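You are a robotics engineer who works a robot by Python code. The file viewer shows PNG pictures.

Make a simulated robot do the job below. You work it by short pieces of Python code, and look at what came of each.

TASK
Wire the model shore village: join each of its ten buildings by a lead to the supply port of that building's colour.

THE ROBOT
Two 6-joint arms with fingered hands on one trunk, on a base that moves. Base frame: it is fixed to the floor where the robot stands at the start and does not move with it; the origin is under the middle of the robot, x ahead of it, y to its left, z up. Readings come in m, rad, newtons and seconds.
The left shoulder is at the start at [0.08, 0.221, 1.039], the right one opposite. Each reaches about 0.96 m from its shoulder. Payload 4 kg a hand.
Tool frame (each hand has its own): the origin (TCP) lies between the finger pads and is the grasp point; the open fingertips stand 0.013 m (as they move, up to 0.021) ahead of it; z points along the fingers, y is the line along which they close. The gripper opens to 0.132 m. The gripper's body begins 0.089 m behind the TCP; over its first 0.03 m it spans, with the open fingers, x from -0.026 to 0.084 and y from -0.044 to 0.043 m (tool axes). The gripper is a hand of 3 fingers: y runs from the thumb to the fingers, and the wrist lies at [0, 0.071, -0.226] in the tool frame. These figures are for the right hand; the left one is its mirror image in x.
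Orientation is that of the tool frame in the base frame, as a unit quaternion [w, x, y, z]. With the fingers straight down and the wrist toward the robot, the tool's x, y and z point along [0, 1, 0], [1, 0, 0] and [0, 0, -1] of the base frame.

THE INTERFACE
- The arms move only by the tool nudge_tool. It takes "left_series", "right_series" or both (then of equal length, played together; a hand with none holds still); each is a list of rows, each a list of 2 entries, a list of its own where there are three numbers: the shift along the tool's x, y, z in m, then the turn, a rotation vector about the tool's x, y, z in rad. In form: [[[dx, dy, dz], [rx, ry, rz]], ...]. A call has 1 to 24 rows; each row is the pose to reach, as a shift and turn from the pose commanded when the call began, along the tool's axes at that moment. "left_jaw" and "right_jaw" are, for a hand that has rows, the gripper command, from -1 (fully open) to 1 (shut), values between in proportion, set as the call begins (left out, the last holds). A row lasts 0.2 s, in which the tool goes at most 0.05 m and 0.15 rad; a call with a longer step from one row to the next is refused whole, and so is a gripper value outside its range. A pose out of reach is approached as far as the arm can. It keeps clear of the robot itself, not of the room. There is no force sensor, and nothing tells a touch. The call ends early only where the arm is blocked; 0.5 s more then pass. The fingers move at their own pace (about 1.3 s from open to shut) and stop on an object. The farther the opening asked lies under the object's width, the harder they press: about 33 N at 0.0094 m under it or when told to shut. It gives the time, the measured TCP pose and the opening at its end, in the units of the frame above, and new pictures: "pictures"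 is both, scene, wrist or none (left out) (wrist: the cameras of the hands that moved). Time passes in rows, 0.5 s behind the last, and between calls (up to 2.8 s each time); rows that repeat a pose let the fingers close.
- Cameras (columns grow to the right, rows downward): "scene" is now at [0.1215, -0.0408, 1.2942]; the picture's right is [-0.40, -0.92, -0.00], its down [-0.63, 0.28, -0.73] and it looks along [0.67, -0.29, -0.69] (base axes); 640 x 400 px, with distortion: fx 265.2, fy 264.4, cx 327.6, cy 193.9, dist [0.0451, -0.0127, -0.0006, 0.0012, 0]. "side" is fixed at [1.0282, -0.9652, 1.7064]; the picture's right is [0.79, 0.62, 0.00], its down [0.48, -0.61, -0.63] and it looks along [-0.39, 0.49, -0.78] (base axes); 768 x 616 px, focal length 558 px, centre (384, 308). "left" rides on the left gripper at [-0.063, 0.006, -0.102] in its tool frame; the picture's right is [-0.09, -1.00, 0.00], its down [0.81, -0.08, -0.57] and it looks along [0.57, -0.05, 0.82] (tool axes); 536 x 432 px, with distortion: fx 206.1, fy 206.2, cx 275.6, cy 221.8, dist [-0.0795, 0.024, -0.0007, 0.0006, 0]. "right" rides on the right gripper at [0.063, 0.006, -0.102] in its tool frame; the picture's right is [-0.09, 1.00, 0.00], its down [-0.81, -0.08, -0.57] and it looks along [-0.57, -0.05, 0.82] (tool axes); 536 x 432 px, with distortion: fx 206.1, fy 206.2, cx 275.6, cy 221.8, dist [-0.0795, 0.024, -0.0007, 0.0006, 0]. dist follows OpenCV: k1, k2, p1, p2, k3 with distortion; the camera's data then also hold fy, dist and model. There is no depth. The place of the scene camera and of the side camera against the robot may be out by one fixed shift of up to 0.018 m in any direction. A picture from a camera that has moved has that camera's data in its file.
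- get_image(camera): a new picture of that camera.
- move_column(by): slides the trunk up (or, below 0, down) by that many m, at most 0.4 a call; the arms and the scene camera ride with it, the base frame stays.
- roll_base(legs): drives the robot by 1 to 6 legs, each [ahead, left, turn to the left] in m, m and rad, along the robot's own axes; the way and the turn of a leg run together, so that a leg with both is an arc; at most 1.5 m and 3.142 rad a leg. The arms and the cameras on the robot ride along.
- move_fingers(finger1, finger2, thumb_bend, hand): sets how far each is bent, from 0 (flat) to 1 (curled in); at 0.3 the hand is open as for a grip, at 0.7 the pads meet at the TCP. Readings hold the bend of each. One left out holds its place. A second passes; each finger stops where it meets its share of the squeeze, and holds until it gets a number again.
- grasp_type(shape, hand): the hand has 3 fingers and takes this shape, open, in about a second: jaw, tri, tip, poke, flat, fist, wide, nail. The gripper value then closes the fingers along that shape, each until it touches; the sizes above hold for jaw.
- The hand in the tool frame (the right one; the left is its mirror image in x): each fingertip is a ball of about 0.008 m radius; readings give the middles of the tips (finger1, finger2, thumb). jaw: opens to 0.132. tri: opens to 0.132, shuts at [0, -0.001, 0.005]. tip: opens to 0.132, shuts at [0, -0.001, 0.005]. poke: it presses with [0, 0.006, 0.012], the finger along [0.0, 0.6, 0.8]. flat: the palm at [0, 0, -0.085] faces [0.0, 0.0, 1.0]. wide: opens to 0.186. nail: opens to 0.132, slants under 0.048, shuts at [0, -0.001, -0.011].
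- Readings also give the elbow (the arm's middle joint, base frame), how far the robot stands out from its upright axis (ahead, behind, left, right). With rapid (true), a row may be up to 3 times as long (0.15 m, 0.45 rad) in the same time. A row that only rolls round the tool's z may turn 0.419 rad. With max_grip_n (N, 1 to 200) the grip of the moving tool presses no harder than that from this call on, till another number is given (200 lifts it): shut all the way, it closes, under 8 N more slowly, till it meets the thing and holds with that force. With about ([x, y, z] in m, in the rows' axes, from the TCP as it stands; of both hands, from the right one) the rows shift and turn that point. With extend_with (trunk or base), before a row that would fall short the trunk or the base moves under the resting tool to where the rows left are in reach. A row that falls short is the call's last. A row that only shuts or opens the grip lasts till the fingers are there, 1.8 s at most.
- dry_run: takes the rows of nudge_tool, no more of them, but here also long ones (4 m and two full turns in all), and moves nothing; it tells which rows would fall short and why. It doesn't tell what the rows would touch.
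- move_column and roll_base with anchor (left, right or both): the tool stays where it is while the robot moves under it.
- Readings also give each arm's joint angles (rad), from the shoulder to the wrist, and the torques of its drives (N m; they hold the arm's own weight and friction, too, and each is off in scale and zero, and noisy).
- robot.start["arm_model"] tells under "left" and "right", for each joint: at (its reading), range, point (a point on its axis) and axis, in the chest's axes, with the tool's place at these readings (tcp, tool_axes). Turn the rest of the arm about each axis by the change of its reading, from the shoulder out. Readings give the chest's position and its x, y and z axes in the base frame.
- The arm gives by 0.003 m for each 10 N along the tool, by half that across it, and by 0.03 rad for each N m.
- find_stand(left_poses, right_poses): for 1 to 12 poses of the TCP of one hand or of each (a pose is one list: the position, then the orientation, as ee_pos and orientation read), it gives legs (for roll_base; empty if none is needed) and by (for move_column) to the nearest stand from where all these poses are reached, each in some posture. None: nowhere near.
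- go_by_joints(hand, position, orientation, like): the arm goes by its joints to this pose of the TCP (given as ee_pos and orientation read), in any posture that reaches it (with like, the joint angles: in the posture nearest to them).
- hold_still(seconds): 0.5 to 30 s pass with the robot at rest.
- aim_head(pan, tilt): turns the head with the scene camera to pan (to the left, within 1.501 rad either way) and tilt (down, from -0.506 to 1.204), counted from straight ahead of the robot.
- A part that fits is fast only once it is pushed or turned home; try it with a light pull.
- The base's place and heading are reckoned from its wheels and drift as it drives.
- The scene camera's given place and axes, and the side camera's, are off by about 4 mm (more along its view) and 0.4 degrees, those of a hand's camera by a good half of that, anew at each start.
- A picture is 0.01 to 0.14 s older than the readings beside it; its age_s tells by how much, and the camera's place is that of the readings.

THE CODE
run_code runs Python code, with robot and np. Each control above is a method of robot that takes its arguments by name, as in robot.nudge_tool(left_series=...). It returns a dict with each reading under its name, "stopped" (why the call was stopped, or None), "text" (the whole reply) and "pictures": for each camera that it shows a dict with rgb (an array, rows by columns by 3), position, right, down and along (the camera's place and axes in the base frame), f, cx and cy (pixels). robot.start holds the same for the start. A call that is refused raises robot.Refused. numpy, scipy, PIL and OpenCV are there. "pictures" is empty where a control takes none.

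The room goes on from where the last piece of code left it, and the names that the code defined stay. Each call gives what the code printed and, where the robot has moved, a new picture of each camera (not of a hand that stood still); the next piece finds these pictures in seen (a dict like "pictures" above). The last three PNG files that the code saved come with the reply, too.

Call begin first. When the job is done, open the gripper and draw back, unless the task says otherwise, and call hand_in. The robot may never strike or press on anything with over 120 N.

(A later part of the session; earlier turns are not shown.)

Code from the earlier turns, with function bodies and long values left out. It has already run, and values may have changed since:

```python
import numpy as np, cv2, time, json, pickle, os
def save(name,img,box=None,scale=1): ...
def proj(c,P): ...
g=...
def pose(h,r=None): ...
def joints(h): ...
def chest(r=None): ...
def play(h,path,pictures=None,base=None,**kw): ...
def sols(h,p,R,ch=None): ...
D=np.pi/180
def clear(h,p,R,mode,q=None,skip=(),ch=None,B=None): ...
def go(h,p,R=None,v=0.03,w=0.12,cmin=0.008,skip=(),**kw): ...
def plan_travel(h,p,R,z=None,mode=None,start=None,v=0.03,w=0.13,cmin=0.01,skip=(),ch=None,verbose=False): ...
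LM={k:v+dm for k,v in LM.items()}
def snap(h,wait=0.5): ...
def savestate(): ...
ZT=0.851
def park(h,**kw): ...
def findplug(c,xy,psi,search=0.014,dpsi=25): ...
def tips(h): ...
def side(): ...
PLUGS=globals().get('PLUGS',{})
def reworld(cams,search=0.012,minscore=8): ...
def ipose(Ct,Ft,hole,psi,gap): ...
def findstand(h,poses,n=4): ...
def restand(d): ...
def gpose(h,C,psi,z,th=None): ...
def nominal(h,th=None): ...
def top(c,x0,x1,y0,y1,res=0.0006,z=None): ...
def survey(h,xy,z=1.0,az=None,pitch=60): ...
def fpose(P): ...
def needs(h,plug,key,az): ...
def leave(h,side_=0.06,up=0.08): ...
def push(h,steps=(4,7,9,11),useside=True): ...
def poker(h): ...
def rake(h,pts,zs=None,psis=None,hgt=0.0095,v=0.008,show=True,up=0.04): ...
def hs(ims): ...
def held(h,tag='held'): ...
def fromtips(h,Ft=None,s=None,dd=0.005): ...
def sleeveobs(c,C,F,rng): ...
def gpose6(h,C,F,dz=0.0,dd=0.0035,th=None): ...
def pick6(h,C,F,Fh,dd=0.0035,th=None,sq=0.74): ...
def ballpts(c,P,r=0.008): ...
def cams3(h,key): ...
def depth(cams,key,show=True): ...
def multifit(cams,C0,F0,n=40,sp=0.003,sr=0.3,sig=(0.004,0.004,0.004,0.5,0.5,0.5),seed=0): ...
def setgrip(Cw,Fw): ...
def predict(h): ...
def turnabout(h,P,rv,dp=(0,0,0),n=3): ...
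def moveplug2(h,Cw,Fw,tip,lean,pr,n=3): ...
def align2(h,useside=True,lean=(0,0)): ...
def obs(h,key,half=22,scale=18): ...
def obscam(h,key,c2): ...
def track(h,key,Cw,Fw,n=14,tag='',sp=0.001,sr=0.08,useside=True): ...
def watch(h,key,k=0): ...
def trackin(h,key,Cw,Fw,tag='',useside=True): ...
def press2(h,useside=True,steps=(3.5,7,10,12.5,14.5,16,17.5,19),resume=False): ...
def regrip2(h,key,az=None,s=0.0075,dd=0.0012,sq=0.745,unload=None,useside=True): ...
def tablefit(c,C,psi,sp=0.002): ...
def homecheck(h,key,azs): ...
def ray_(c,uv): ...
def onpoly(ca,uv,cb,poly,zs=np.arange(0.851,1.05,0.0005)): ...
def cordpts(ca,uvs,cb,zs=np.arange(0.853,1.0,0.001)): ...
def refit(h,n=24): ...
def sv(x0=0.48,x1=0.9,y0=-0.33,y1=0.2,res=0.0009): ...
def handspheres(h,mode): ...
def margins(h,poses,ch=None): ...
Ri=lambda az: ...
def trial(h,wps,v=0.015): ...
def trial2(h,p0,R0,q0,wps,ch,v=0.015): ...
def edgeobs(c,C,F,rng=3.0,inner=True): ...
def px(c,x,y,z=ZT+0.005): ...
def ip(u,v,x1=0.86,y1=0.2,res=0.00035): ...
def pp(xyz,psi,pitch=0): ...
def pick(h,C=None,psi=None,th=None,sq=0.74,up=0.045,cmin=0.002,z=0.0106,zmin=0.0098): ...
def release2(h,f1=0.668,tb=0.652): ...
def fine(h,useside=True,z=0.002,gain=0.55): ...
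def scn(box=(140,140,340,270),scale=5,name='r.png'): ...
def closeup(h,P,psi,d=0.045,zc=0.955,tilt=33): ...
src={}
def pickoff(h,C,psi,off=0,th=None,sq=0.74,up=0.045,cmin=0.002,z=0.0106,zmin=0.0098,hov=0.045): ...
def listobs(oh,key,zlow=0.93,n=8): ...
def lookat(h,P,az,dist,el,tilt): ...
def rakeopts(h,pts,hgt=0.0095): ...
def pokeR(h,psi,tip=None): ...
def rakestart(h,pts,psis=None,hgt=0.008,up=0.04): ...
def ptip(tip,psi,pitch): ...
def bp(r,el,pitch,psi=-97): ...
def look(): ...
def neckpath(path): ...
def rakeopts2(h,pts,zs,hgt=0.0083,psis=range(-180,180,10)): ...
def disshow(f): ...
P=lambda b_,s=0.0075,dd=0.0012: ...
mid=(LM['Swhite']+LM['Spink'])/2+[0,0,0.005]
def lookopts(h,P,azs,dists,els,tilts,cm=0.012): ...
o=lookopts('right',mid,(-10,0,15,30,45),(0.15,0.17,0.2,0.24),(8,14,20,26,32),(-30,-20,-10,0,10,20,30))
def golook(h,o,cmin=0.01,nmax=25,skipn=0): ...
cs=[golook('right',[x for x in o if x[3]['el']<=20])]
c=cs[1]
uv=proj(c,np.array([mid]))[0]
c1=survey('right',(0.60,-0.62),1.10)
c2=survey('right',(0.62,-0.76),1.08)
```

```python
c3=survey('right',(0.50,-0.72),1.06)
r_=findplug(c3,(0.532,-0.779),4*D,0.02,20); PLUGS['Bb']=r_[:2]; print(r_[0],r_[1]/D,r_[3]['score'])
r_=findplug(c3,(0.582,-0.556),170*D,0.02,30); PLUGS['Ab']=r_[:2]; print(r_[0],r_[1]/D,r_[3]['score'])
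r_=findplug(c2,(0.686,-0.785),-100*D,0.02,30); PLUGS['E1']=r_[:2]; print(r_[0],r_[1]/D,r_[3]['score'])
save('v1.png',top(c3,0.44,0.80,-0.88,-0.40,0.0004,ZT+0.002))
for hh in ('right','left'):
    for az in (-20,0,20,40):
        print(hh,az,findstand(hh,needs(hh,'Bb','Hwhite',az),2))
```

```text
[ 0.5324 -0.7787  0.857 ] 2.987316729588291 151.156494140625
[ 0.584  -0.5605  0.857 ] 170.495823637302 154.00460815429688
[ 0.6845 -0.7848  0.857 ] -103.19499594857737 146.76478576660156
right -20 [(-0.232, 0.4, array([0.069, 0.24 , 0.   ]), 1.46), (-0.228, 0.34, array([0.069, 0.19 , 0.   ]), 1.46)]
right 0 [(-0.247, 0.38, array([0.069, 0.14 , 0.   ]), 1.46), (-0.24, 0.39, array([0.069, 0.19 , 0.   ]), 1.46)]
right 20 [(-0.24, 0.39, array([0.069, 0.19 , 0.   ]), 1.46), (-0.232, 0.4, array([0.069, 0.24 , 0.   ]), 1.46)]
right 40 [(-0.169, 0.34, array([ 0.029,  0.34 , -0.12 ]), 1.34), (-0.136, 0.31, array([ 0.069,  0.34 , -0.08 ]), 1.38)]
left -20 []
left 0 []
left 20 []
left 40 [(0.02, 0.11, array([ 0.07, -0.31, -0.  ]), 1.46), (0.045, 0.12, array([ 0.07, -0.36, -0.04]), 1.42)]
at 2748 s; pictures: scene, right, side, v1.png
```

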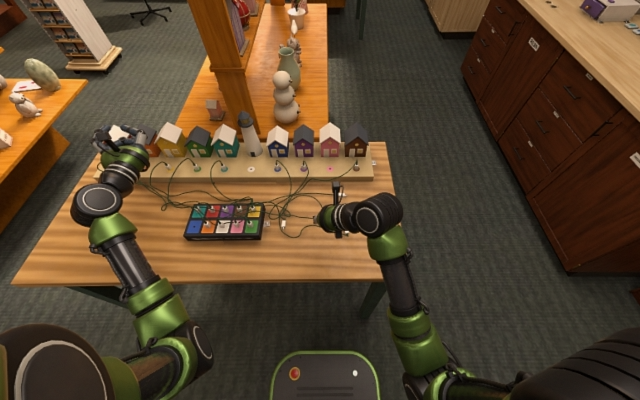

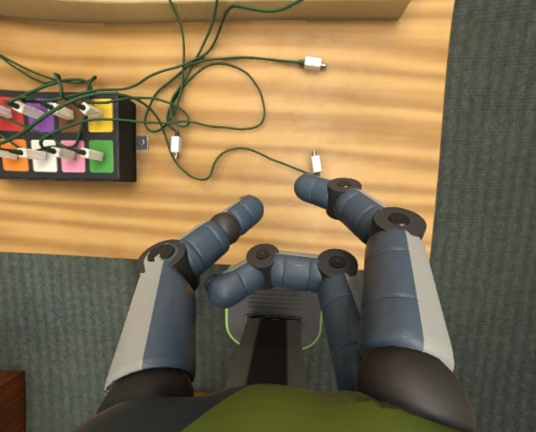

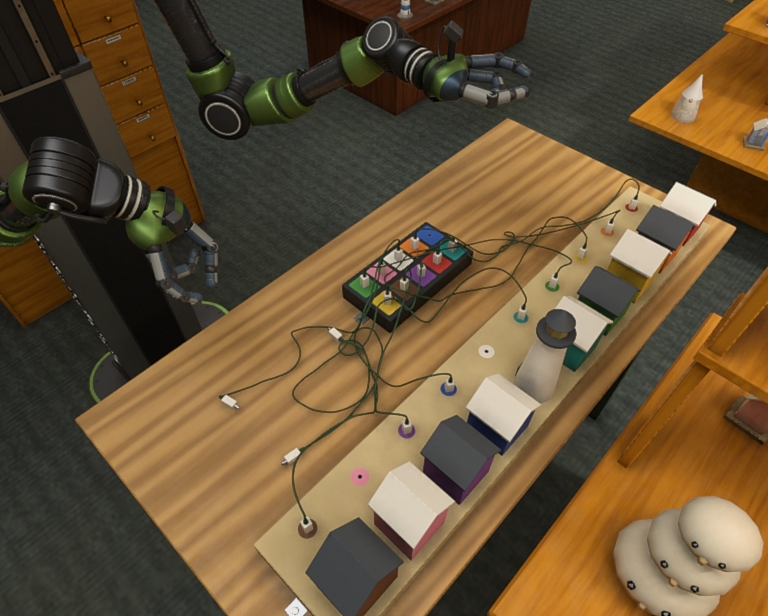

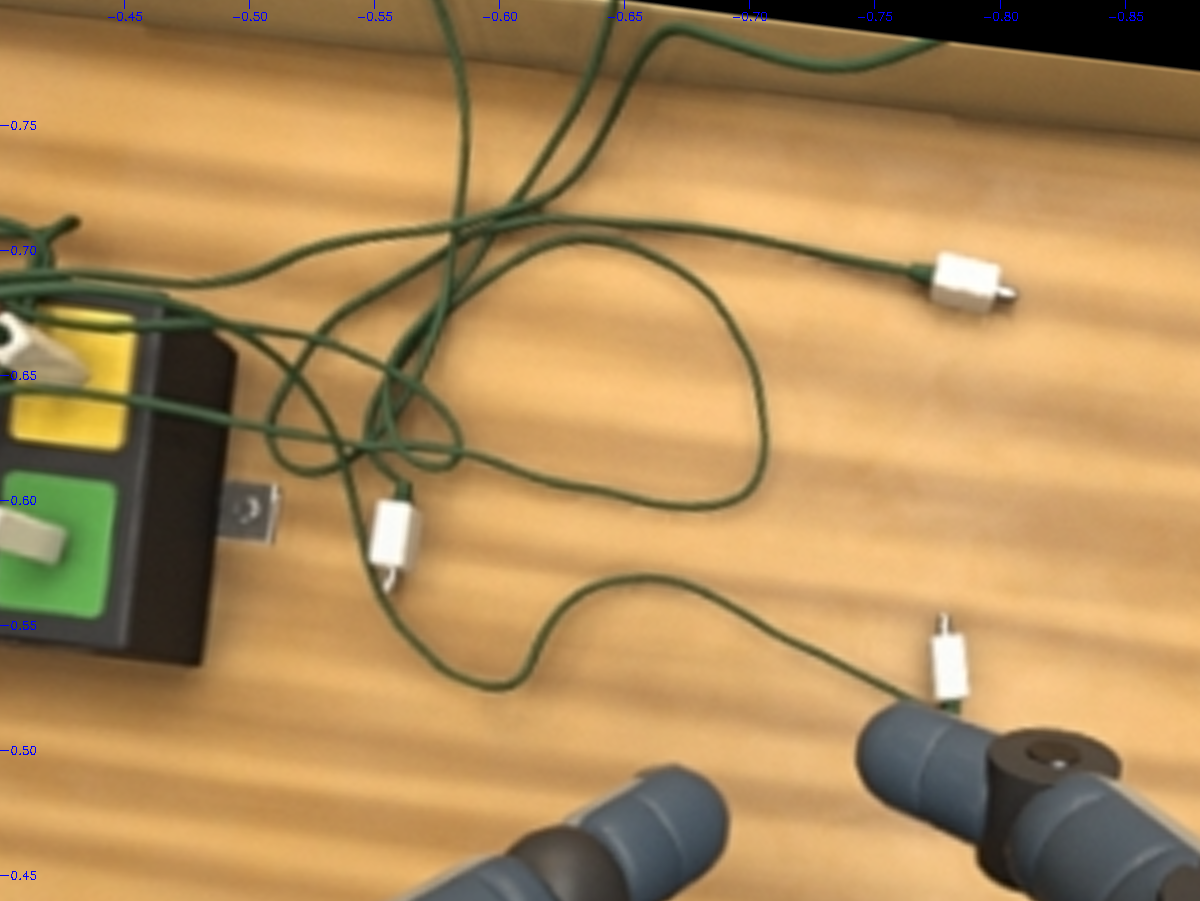

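```python
h='right'; C,psi=PLUGS['Bb']; Ct,Ft=nominal(h)
def mg(h,p,R,ch=None):
    s=[(round(m,2),round(q[3],2)) for m,q in sols(h,p,R,ch) if q[5]<0]; return s[0] if s else None
c0,Rc=chest()
for d in ([0,0,0],[0,0,-0.08],[0.04,0,0],[0.06,0.0,0],[0.04,0.1,0],[0.06,0.14,0],[0.05,0.19,0]):
    ch=(c0+Rc@np.array(d),Rc)
    print(d,[mg(h,*gpose(h,C,psi+o_*D,0.0107),ch) for o_ in (0,8)],[mg(h,*gpose(h,C,psi+o_*D,0.12),ch) for o_ in (0,8)],[mg(h,*ipose(Ct,Ft,LM['Hwhite'],a*D,-0.01),ch) for a in (-20,0,20,35)])
for a in (-30,-20,-10,0,10,20,35):
    p,R=ipose(Ct,Ft,LM['Hwhite'],a*D,-0.01); print(a,clear(h,p,R,'pinch',skip=('base',)))
```

```text
[0, 0, 0] [(0.41, 1.56), (0.53, 1.61)] [(0.18, 1.85), (0.29, 1.9)] [None, None, None, None]
[0, 0, -0.08] [(0.24, 1.79), (0.35, 1.83)] [(0.02, 2.01), (0.12, 2.06)] [None, None, None, None]
[0.04, 0, 0] [(0.37, 1.66), (0.49, 1.7)] [(0.14, 1.96), (0.25, 2.0)] [None, None, None, None]
[0.06, 0.0, 0] [(0.35, 1.71), (0.46, 1.75)] [(0.12, 2.0), (0.23, 2.04)] [None, None, None, None]
[0.04, 0.1, 0] [(0.55, 1.78), (0.67, 1.8)] [(0.31, 2.07), (0.42, 2.1)] [None, None, None, None]
[0.06, 0.14, 0] [(0.63, 1.84), (0.7, 1.87)] [(0.38, 2.14), (0.4, 2.17)] [(0.2, 0.23), (0.59, 0.62), (0.32, 0.36), None]
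[0.05, 0.19, 0] [(0.73, 1.83), (0.72, 1.85)] [(0.43, 2.13), (0.42, 2.15)] [(0.27, 0.63), (0.71, 0.74), (0.46, 0.49), None]
-30 (0.023124512927163166, 'Sbrown', 27)
-20 (0.02288310469852499, 'Syellow', 27)
-10 (0.023802714893689292, 'Syellow', 27)
0 (0.030076206794987924, 'houses', 0)
10 (0.025410463706737343, 'houses', 0)
20 (0.019589016232880393, 'Hblue', 4)
35 (0.007815554773598587, 'Hblue', 5)
at 2748 s; pictures: none, as the robot has not moved
```

```python
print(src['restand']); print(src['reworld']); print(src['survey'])
park('right'); restand([0.06,0.17,0])
```

```text
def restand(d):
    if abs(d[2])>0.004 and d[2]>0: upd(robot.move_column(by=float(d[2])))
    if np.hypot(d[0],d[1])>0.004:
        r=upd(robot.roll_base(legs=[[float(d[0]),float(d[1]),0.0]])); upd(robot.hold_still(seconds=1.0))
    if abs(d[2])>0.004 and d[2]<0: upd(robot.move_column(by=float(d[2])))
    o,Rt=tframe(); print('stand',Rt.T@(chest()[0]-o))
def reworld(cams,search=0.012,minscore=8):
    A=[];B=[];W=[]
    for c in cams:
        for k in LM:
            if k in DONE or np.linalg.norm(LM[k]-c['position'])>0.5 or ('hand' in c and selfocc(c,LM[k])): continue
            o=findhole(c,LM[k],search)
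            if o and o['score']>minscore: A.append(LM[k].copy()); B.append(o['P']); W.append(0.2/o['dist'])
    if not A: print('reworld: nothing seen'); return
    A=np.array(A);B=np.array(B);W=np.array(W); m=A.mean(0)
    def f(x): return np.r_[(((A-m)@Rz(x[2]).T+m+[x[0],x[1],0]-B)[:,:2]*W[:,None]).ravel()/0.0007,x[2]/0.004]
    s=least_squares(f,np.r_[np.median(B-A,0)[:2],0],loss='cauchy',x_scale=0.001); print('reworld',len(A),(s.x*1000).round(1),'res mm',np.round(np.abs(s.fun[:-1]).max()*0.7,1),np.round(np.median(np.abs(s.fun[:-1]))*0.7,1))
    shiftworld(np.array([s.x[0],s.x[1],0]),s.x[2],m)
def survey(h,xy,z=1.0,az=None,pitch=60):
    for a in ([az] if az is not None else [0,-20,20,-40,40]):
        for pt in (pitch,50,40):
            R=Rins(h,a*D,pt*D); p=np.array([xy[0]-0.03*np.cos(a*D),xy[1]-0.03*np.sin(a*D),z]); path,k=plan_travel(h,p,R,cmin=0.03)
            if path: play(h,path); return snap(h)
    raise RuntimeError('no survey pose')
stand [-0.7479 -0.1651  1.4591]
at 2755 s; pictures: scene, right, left, side
```

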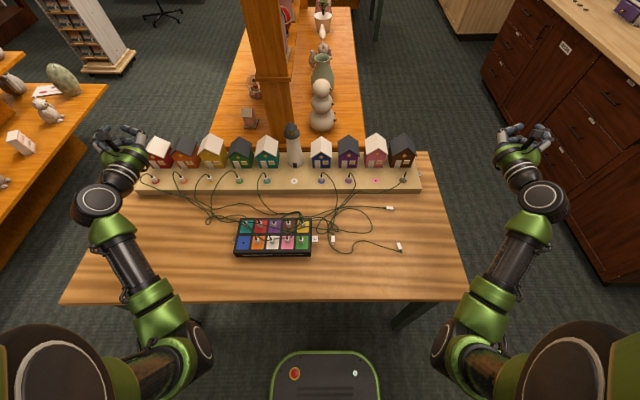

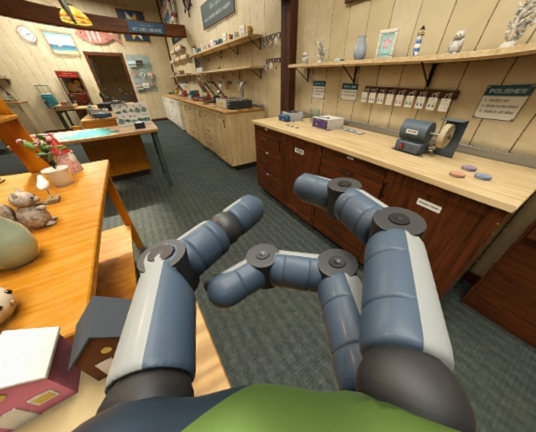

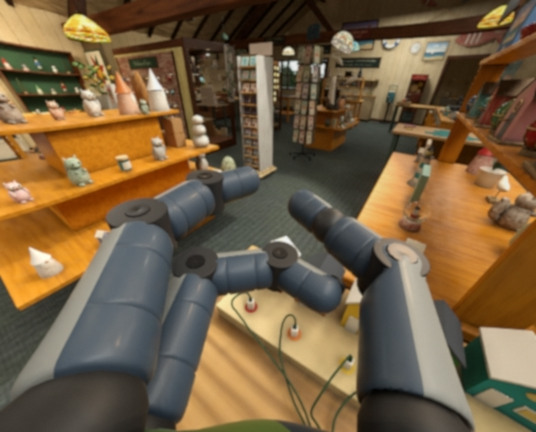

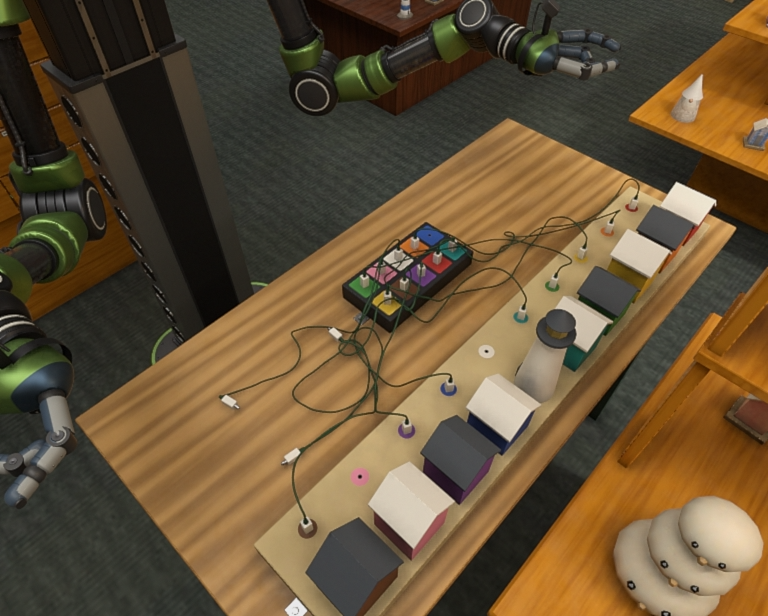

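```python
c1=survey('right',(0.62,-0.36),1.10); c2=survey('right',(0.68,-0.62),1.08)
reworld([c1,c2],0.01); reworld([c1,c2],0.004)
c3=survey('right',(0.49,-0.76),1.04)
r_=findplug(c3,PLUGS['Bb'][0][:2],3*D,0.02,20); PLUGS['Bb']=r_[:2]; print(r_[0],r_[1]/D,r_[3]['score'])
save('v1.png',top(c3,0.46,0.60,-0.86,-0.68,0.0002,ZT+0.002))
print({k:LM[k].round(4) for k in ('Hwhite','Hpink','Sblue','Spink')})
```

```text
reworld 4 [-0.3  0.9  0.2] res mm 0.4 0.1
reworld 4 [-0.  -0.   0.1] res mm 0.4 0.1
[ 0.5319 -0.7774  0.857 ] 4.172227743687354 162.52374267578125
{'Hwhite': array([ 0.8332, -0.4408,  0.8855]), 'Hpink': array([ 0.7979, -0.7537,  0.8855]), 'Sblue': array([ 0.5915, -0.2637,  0.8911]), 'Spink': array([ 0.5753, -0.407 ,  0.8912])}
at 2767 s; pictures: scene, right, side, v1.png
```

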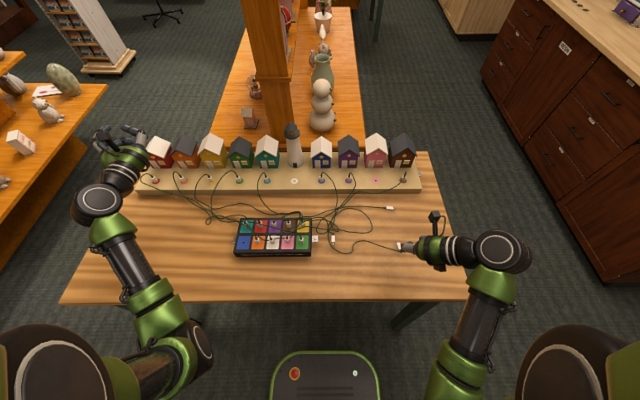

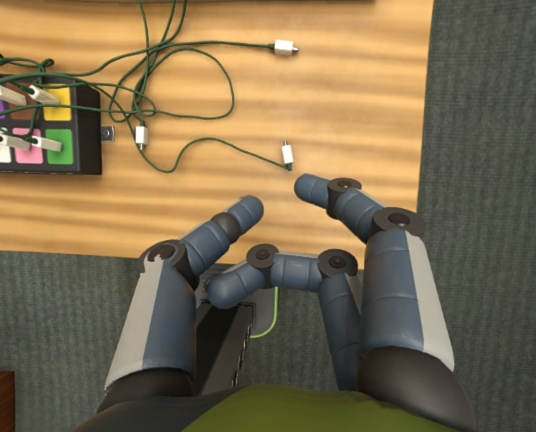

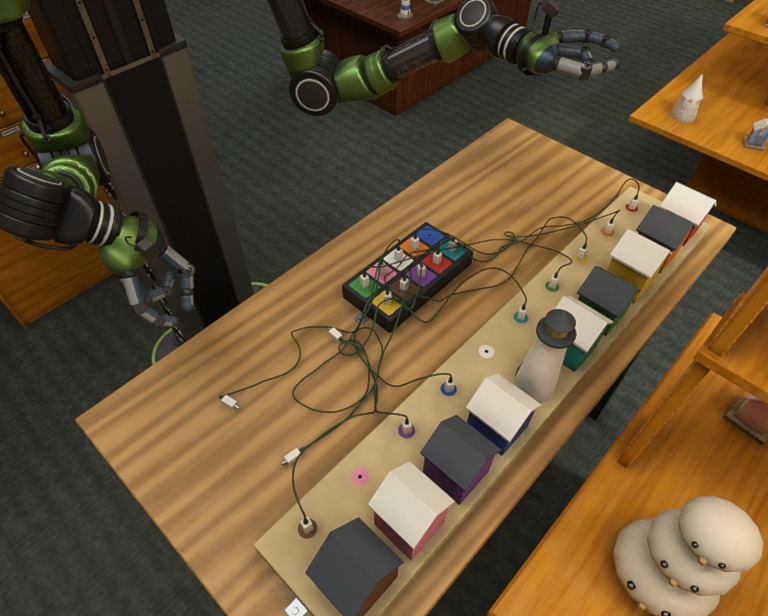

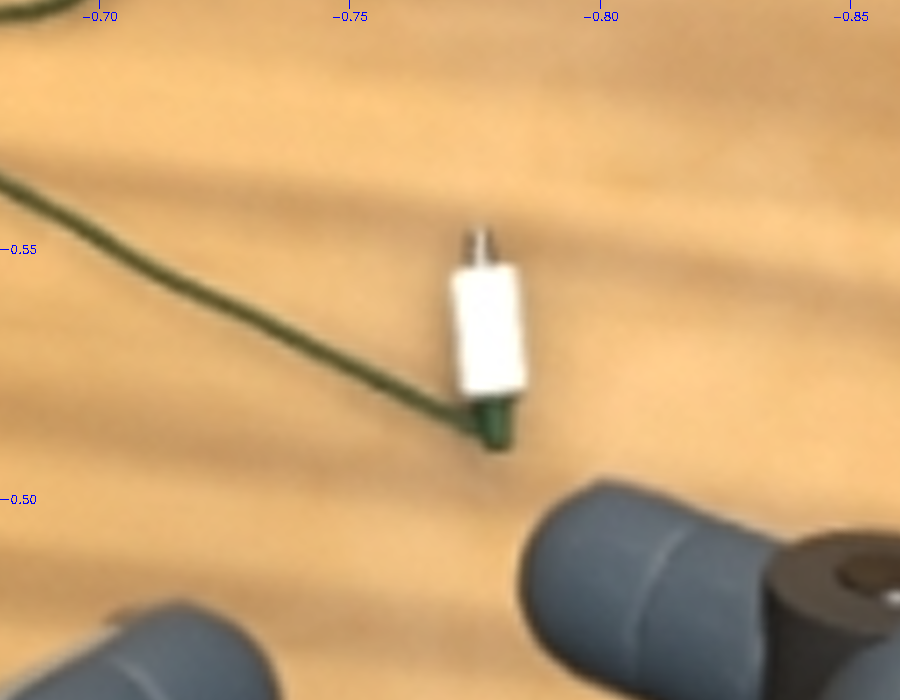

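```python
h='right'; g.useobs=False
pickoff(h,*PLUGS['Bb'],off=0,up=0.03)
```

```text
plug [ 0.5296 -0.7774  0.857 ] 5.280192410302097 128.97695922851562
tips [[-0.2, -21.7, -5.0], [-6.3, 16.9, -4.2]] sc 37 hz 10.1 err -0.3 1.2 -0.2 [0.62, 1.0, 0.66]
bend [0.71, 1.0, 0.7]
refit [17.2, 17.0, 17.0, 16.8, 16.8] [-0.7 -1.   0.6] [-15.2  -3.6   4. ] tips [[-6.4, -9.0, -8.0], [-4.5, 14.5, -1.6]]
gap 24.4
at 2782 s; pictures: scene, right, side, p.png
```

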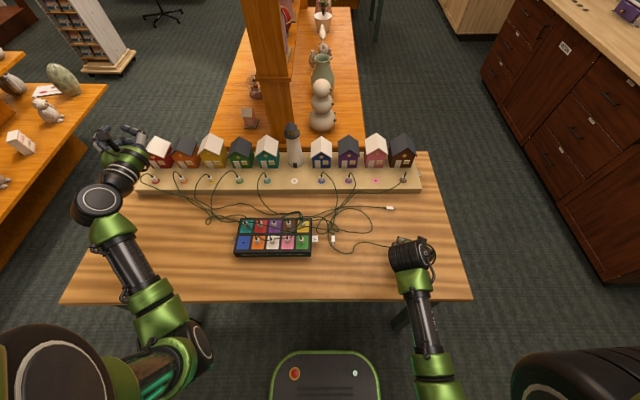

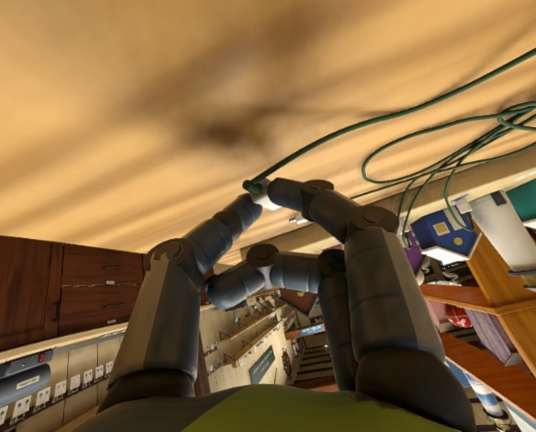

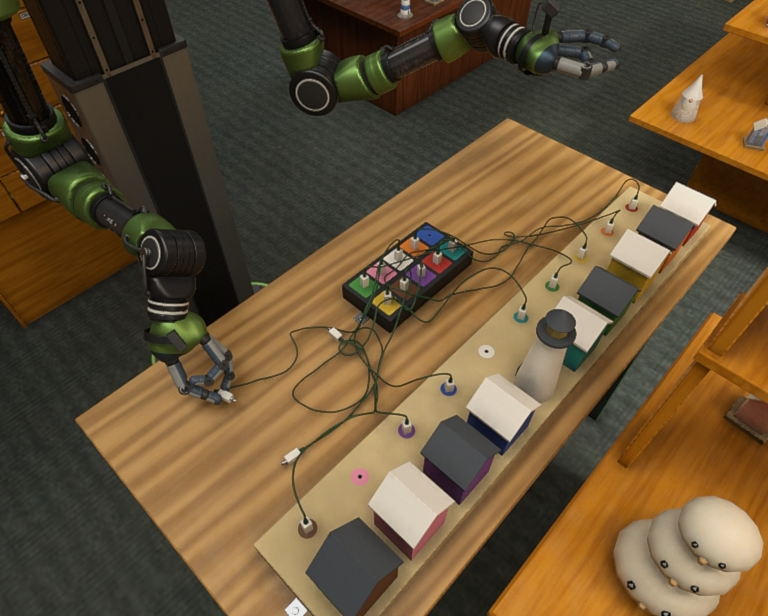

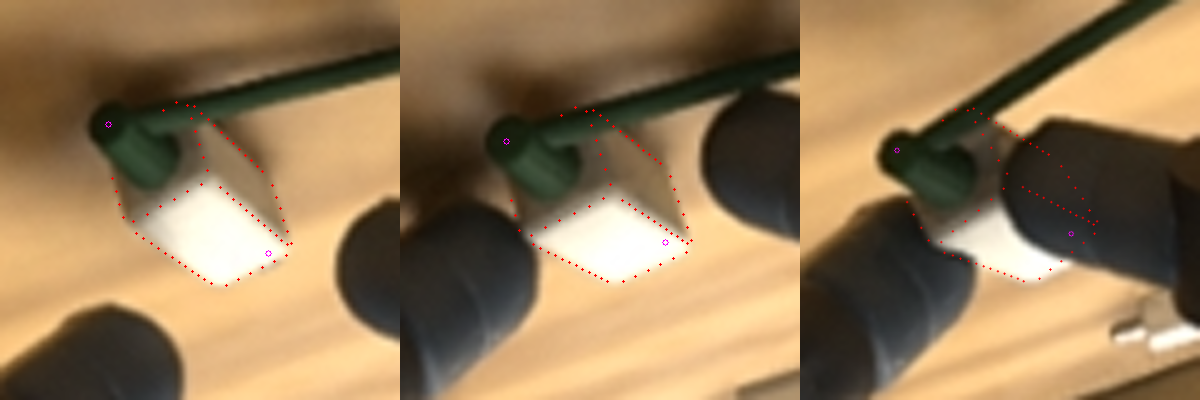

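```python
key='Hwhite'; g.key=key; g.az=0.0
wps=[pp((0.55,-0.75,0.98),10,0),pp((0.60,-0.68,1.10),10,30),pp((0.66,-0.58,1.20),5,70)]
res=trial(h,wps,v=0.02); print(type(res),res[1] if isinstance(res,tuple) else res)
```

```text
<class 'tuple'> {'m': -0.643, 'c': (0.0446, 'table', 14), 'a': 0.302, 'q': array([-0.3471,  1.1984,  0.    ,  0.5676, -0.7632, -2.6201, -1.4559])}
at 2782 s; pictures: none, as the robot has not moved
```

```python
print(joints(h).round(2))
def so_(p,R): return [(round(m,2),q[[3,4,5,6]].round(1).tolist()) for m,q in sols(h,p,R) if q[5]<0]
for xyz,ps,pt in [((0.55,-0.75,0.98),10,0),((0.55,-0.75,0.98),20,30),((0.60,-0.68,1.10),10,30),((0.60,-0.68,1.10),10,60),((0.60,-0.68,1.10),10,90),((0.66,-0.58,1.20),5,70),((0.66,-0.58,1.20),5,90),((0.72,-0.45,1.20),5,90),((0.78,-0.35,1.20),5,90),((0.78,-0.35,1.10),5,90),((0.83,-0.44,1.0),0,90)]:
    print(xyz,ps,pt,so_(*pp(xyz,ps,pt)))
homecheck(h,key,(-10,0,10))
```

```text
[-0.06 -0.28  0.    1.97 -0.65 -1.33 -0.98]
(0.55, -0.75, 0.98) 10 0 [(0.38, [2.2, -0.4, -1.6, -1.2])]
(0.55, -0.75, 0.98) 20 30 [(-0.02, [1.9, -0.6, -2.0, -1.6])]
(0.6, -0.68, 1.1) 10 30 [(-0.38, [1.9, -0.8, -2.4, -1.5])]
(0.6, -0.68, 1.1) 10 60 [(-0.52, [1.3, -1.0, -2.5, -1.8])]
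(0.6, -0.68, 1.1) 10 90 []
(0.66, -0.58, 1.2) 5 70 [(-0.61, [0.6, -0.8, -2.6, -1.5])]
(0.66, -0.58, 1.2) 5 90 []
(0.72, -0.45, 1.2) 5 90 []
(0.78, -0.35, 1.2) 5 90 []
(0.78, -0.35, 1.1) 5 90 []
(0.83, -0.44, 1.0) 0 90 []
-10 [0.61] (0.009324526388226458, 'base', 14) (0.027729378710729023, 'houses', 14)
0 [0.72] (0.009324526388226458, 'base', 14) (0.029183000607044998, 'Syellow', 27)
10 [0.77] (0.009324526388226458, 'base', 14) (0.03206960060709158, 'houses', 0)
at 2782 s; pictures: none, as the robot has not moved
```

```python
path,k=trial(h,[pp((0.55,-0.76,0.99),12,0)],v=0.02); print(k); 
st_=(path[-1][0],path[-1][1],k['q'])
p2,R2=ipose(g.Ct,g.Ft,np.array([0.70,-0.55,1.10]),10*D,0)
path2,k2=plan_travel(h,p2,R2,z=0,start=st_,cmin=0.05); print(k2 if path2 else k2[:4]); 
if path2:
    for p_,R_ in path2[::3]:
        Cw=p_+R_@g.Ct; Fw=R_@g.Ft; print(Cw.round(3),'a',Fw[:,0].round(2),'d',Fw[:,2].round(2))
```

```text
{'m': 0.365, 'c': (0.0463, 'table', 14), 'a': 0.332, 'q': array([ 0.0733, -0.1601,  0.    ,  2.2009, -0.3333, -1.6023, -1.2686])}
{'m': 0.338, 'c': (0.1368, 'table', 14), 'a': 0.311, 'q': array([-0.3093,  0.0766,  0.    ,  2.0731,  0.5732, -0.934 ,  1.9266])}
[ 0.557 -0.751  0.995] a [0.99 0.13 0.09] d [ 0.09  0.06 -0.99]
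[ 0.575 -0.726  1.01 ] a [ 0.95 -0.09  0.29] d [ 0.31  0.23 -0.92]
[ 0.591 -0.704  1.025] a [ 0.86 -0.33  0.38] d [ 0.49  0.37 -0.79]
[ 0.607 -0.682  1.04 ] a [ 0.74 -0.57  0.35] d [ 0.64  0.46 -0.61]
[ 0.622 -0.661  1.055] a [ 0.62 -0.76  0.21] d [ 0.76  0.51 -0.41]
[ 0.637 -0.641  1.07 ] a [ 0.5  -0.87 -0.03] d [ 0.84  0.49 -0.22]
[ 0.652 -0.621  1.083] a [ 0.39 -0.86 -0.32] d [ 0.9   0.43 -0.06]
[ 0.666 -0.601  1.095] a [ 0.3  -0.73 -0.61] d [0.94 0.35 0.04]
[ 0.68  -0.581  1.107] a [ 0.19 -0.49 -0.85] d [0.96 0.26 0.07]
[ 0.694 -0.56   1.117] a [ 0.07 -0.16 -0.98] d [0.98 0.19 0.04]
at 2782 s; pictures: none, as the robot has not moved
```

```python
play(h,path); play(h,path2); tp=tips(h); print('gap',1000*np.linalg.norm(tp[0]-tp[2]))
save('v1.png',side()['rgb'],box=(200,120,560,480),scale=3)
```

```text
gap 25.211901951261037
at 2791 s; pictures: scene, right, side, v1.png
```

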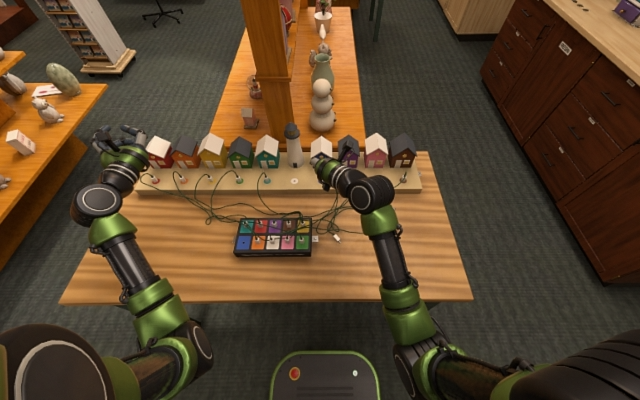

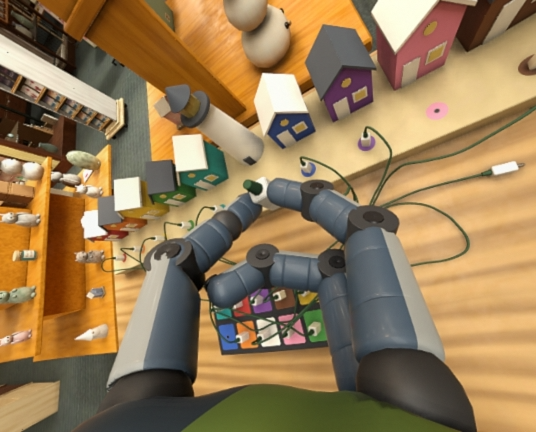

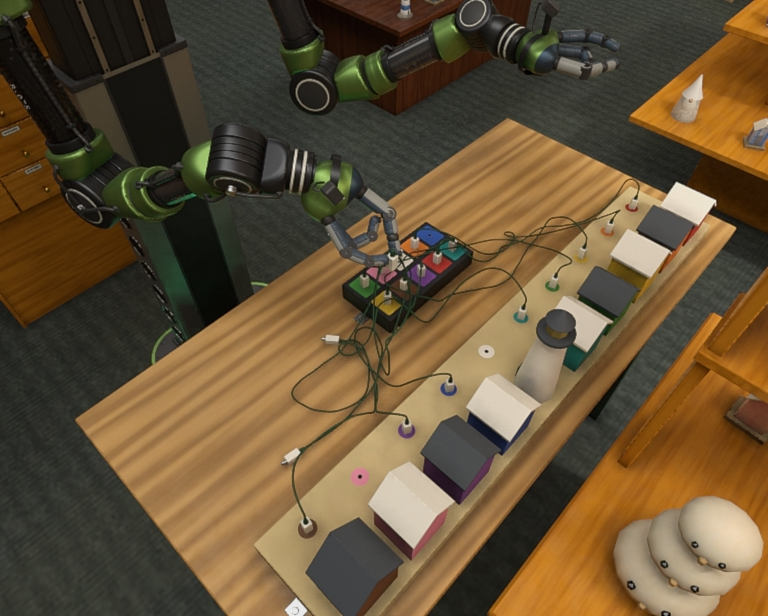

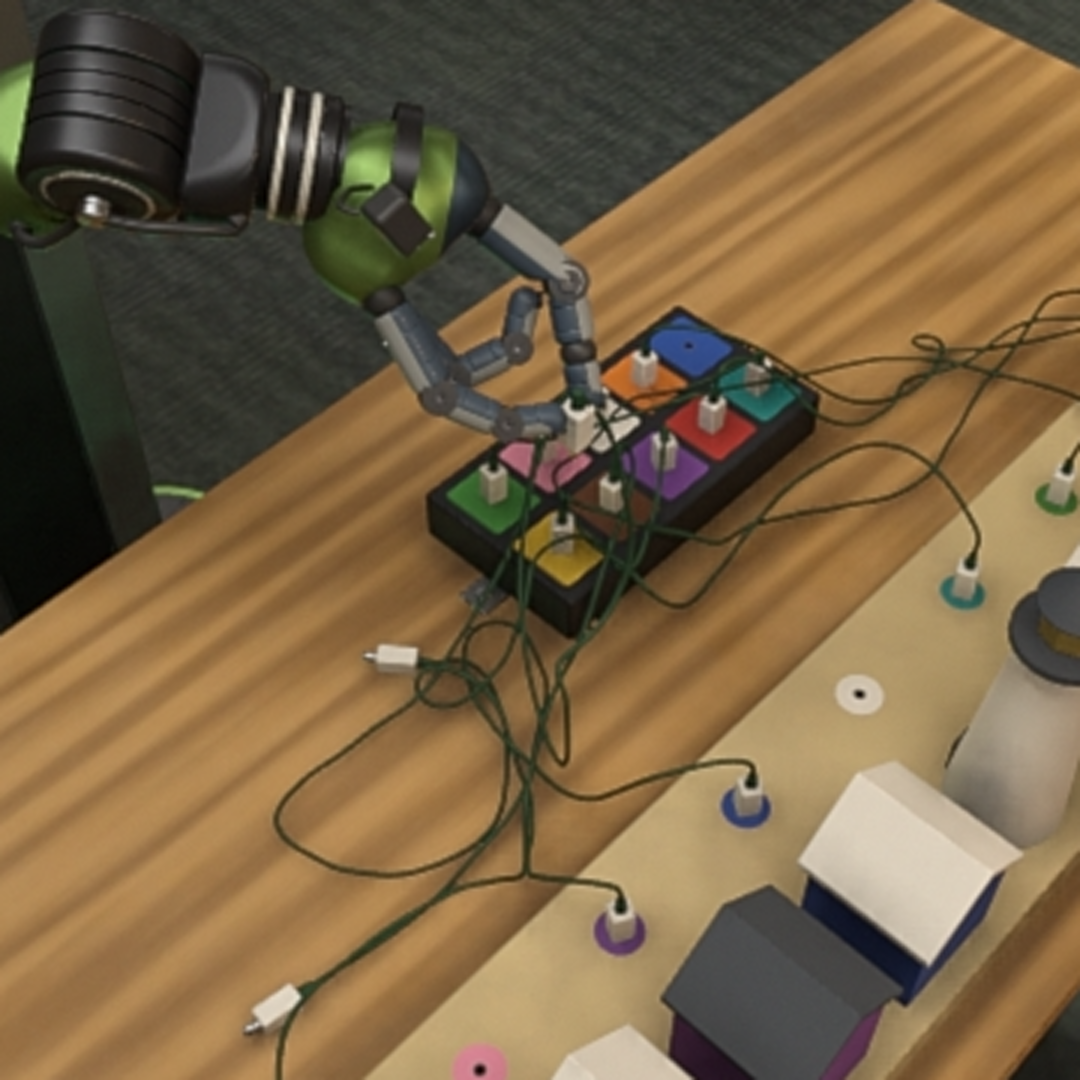

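```python
im=refit(h); save('p.png',im)
wps=[ipose(g.Ct,g.Ft,np.array([0.73,-0.48,1.18]),8*D,0),ipose(g.Ct,g.Ft,np.array([0.78,-0.33,1.18]),5*D,0)]
path,k=trial(h,wps,v=0.02); print(k)
if k['m']>0.05 and k['c'][0]>0.03 and k['a']>0.03:
    play(h,path); tp=tips(h); print('gap',1000*np.linalg.norm(tp[0]-tp[2]))
save('v1.png',side()['rgb'],box=(240,100,600,460),scale=3)
```

```text
refit [19.9, 19.8, 19.8, 19.6, 19.5] [0.2 0.5 0.6] [2.8 0.1 6.4] tips [[-7.6, -12.6, -5.0], [-4.8, 12.4, -6.2]]
{'m': 0.506, 'c': (0.1623, 'light', 0), 'a': 0.172, 'q': array([-0.6003,  0.5326,  0.    ,  1.6378,  0.5147, -0.9167,  1.9179])}
gap 25.211901951261037
at 2795 s; pictures: scene, right, side, p.png, v1.png
```

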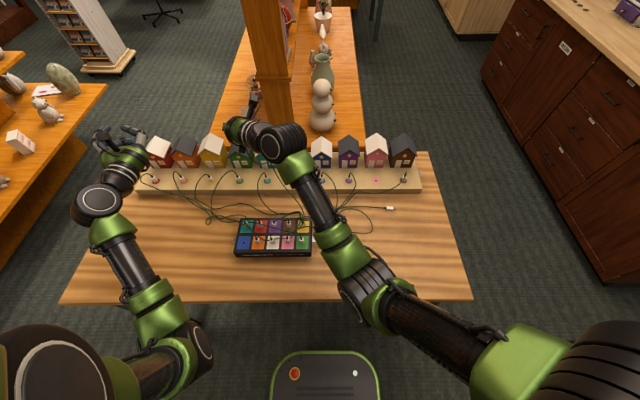

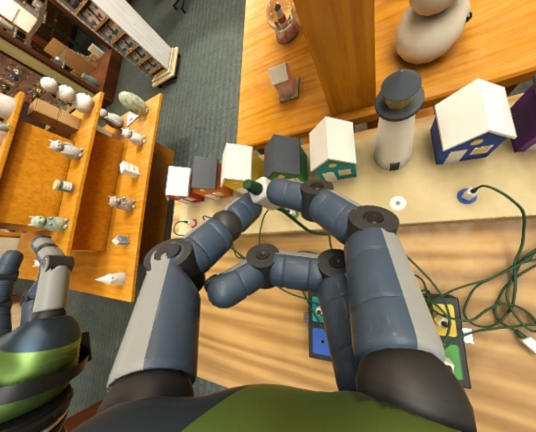

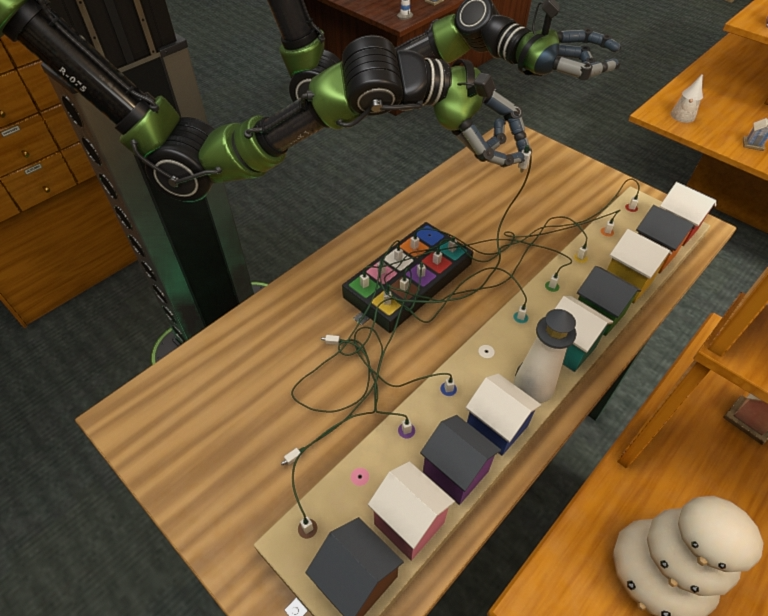

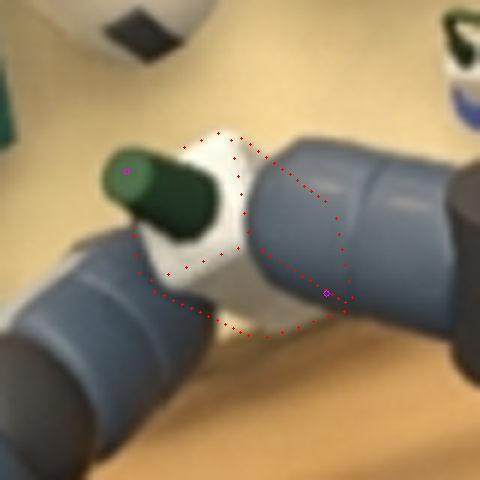

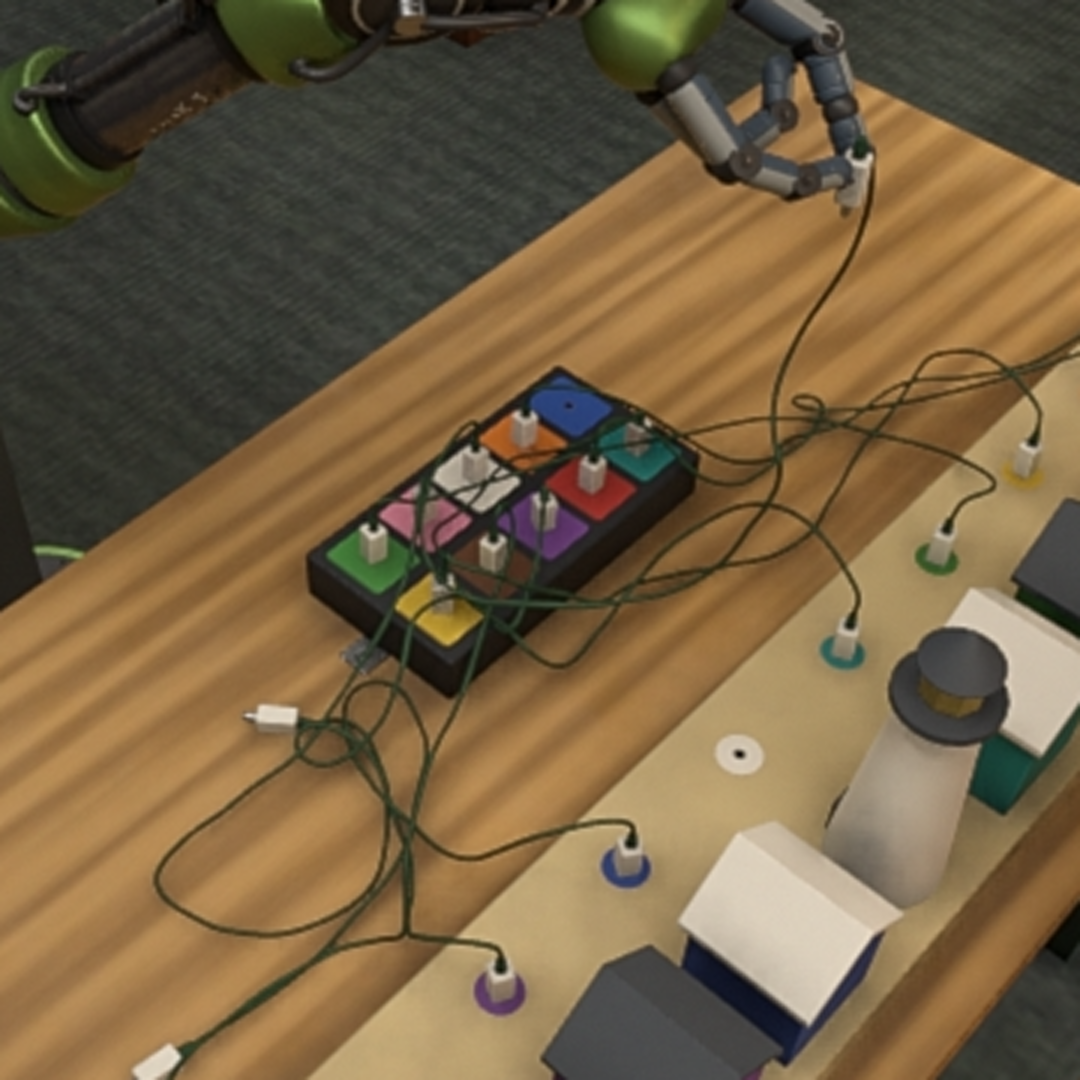

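```python
H=LM[key]
wps=[ipose(g.Ct,g.Ft,np.array([0.79,-0.37,1.08]),5*D,0),ipose(g.Ct,g.Ft,H+[0.002,0.03,0],3*D,0.11)]
path,k=trial(h,wps,v=0.015); print(k)
if k['m']>0.05 and k['c'][0]>0.015 and k['a']>0.03:
    play(h,path); tp=tips(h); print('gap',1000*np.linalg.norm(tp[0]-tp[2]))
save('v1.png',side()['rgb'],box=(340,200,580,420),scale=4.5)
```

```text
{'m': 0.918, 'c': (0.0362, 'light', 0), 'a': 0.176, 'q': array([-0.4366,  0.4533,  0.    ,  1.2137,  1.024 , -0.6283,  1.2872])}
gap 25.211901951261037
at 2799 s; pictures: scene, right, side, v1.png
```

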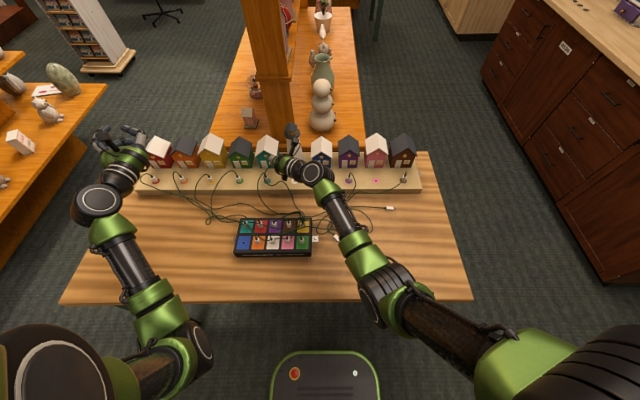

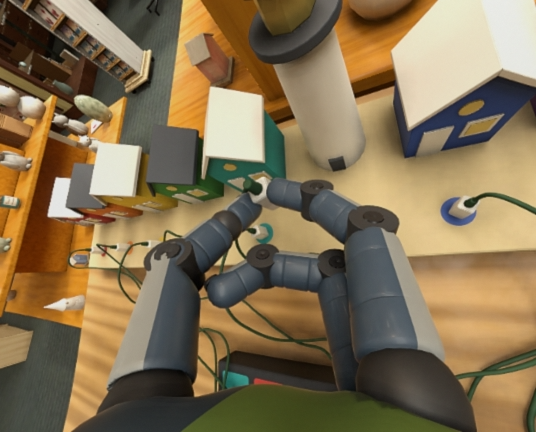

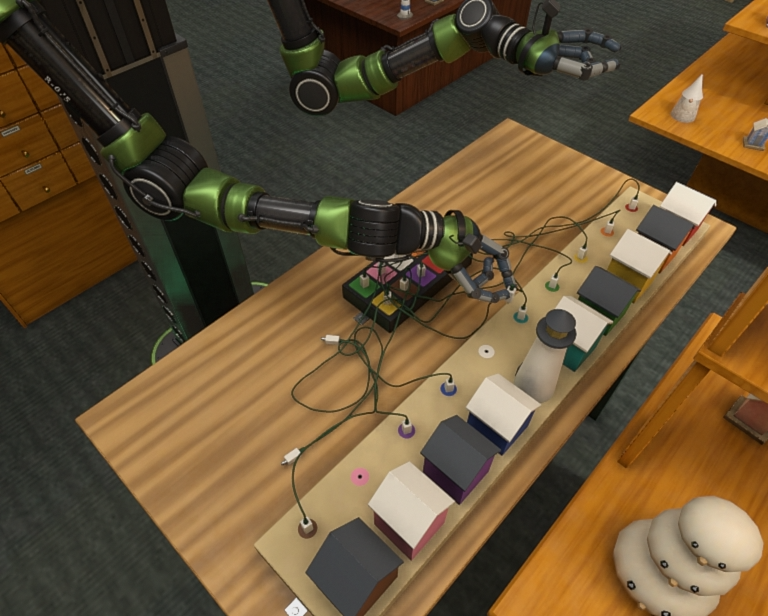

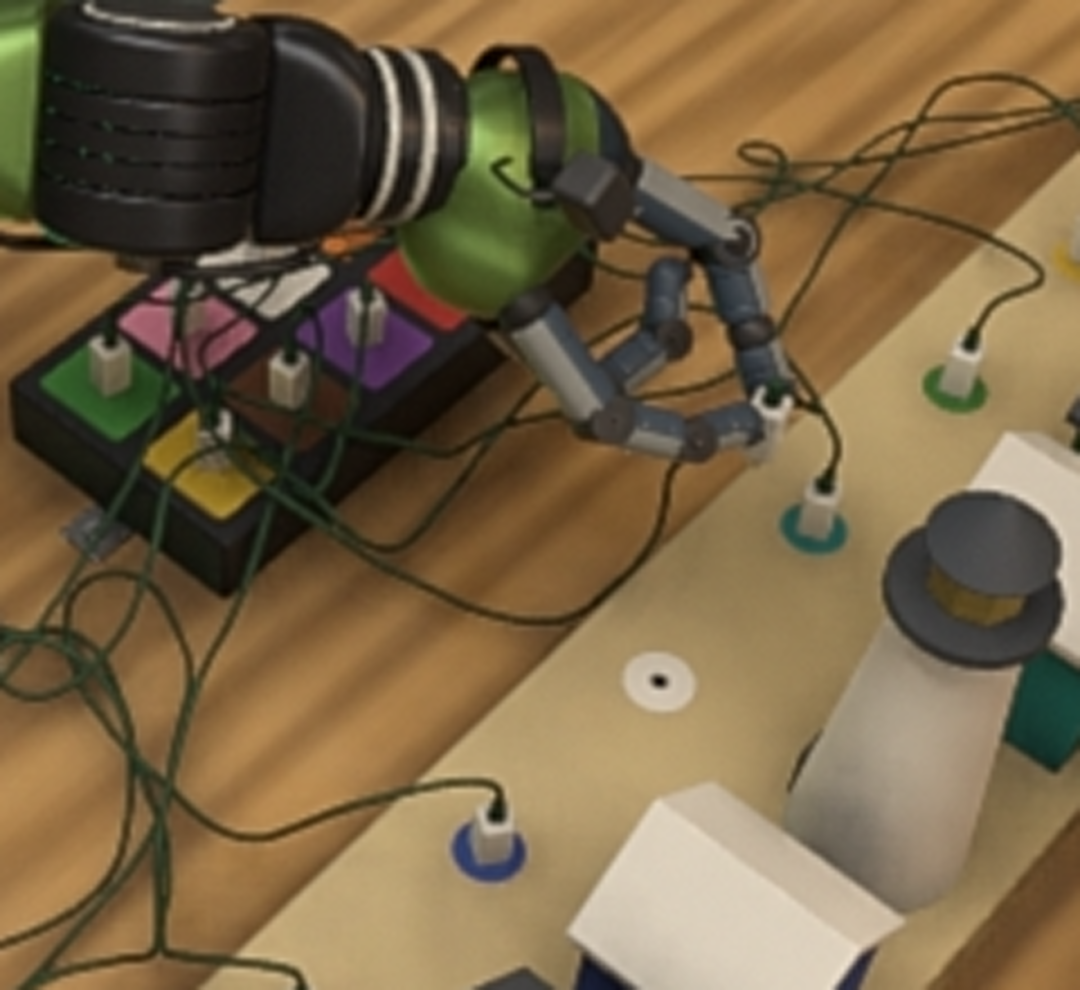

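```python
wps=[ipose(g.Ct,g.Ft,H+[0.0,0.02,0],3*D,0.06),ipose(g.Ct,g.Ft,H,3*D,0.03)]
path,k=trial(h,wps,v=0.01); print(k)
if k['m']>0.05 and k['c'][0]>0.012 and k['a']>0.03:
    play(h,path); tp=tips(h); print('gap',1000*np.linalg.norm(tp[0]-tp[2]))
save('v1.png',side()['rgb'],box=(420,280,560,410),scale=7)
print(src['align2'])
```

```text
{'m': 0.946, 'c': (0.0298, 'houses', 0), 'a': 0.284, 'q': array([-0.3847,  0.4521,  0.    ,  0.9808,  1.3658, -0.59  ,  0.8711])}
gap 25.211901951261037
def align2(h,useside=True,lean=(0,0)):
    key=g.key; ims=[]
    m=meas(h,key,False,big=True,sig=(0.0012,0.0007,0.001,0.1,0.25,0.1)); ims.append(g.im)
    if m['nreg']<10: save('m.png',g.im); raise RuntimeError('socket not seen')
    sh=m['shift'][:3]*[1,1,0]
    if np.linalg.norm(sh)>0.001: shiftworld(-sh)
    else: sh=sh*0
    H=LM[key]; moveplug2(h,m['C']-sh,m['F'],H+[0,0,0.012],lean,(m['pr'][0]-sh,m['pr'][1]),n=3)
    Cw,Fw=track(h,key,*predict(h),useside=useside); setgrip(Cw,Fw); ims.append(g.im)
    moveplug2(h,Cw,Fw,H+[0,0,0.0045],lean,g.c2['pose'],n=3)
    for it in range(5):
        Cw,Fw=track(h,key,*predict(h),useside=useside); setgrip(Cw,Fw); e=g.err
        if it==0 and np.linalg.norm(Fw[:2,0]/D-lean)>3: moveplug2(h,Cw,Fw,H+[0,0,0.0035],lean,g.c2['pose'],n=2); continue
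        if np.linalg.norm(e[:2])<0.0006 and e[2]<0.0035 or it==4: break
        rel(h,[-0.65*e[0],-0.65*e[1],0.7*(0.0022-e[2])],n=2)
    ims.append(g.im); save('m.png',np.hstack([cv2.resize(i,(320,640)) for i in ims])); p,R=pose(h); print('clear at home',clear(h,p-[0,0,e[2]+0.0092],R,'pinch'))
at 2802 s; pictures: scene, right, side, v1.png
```

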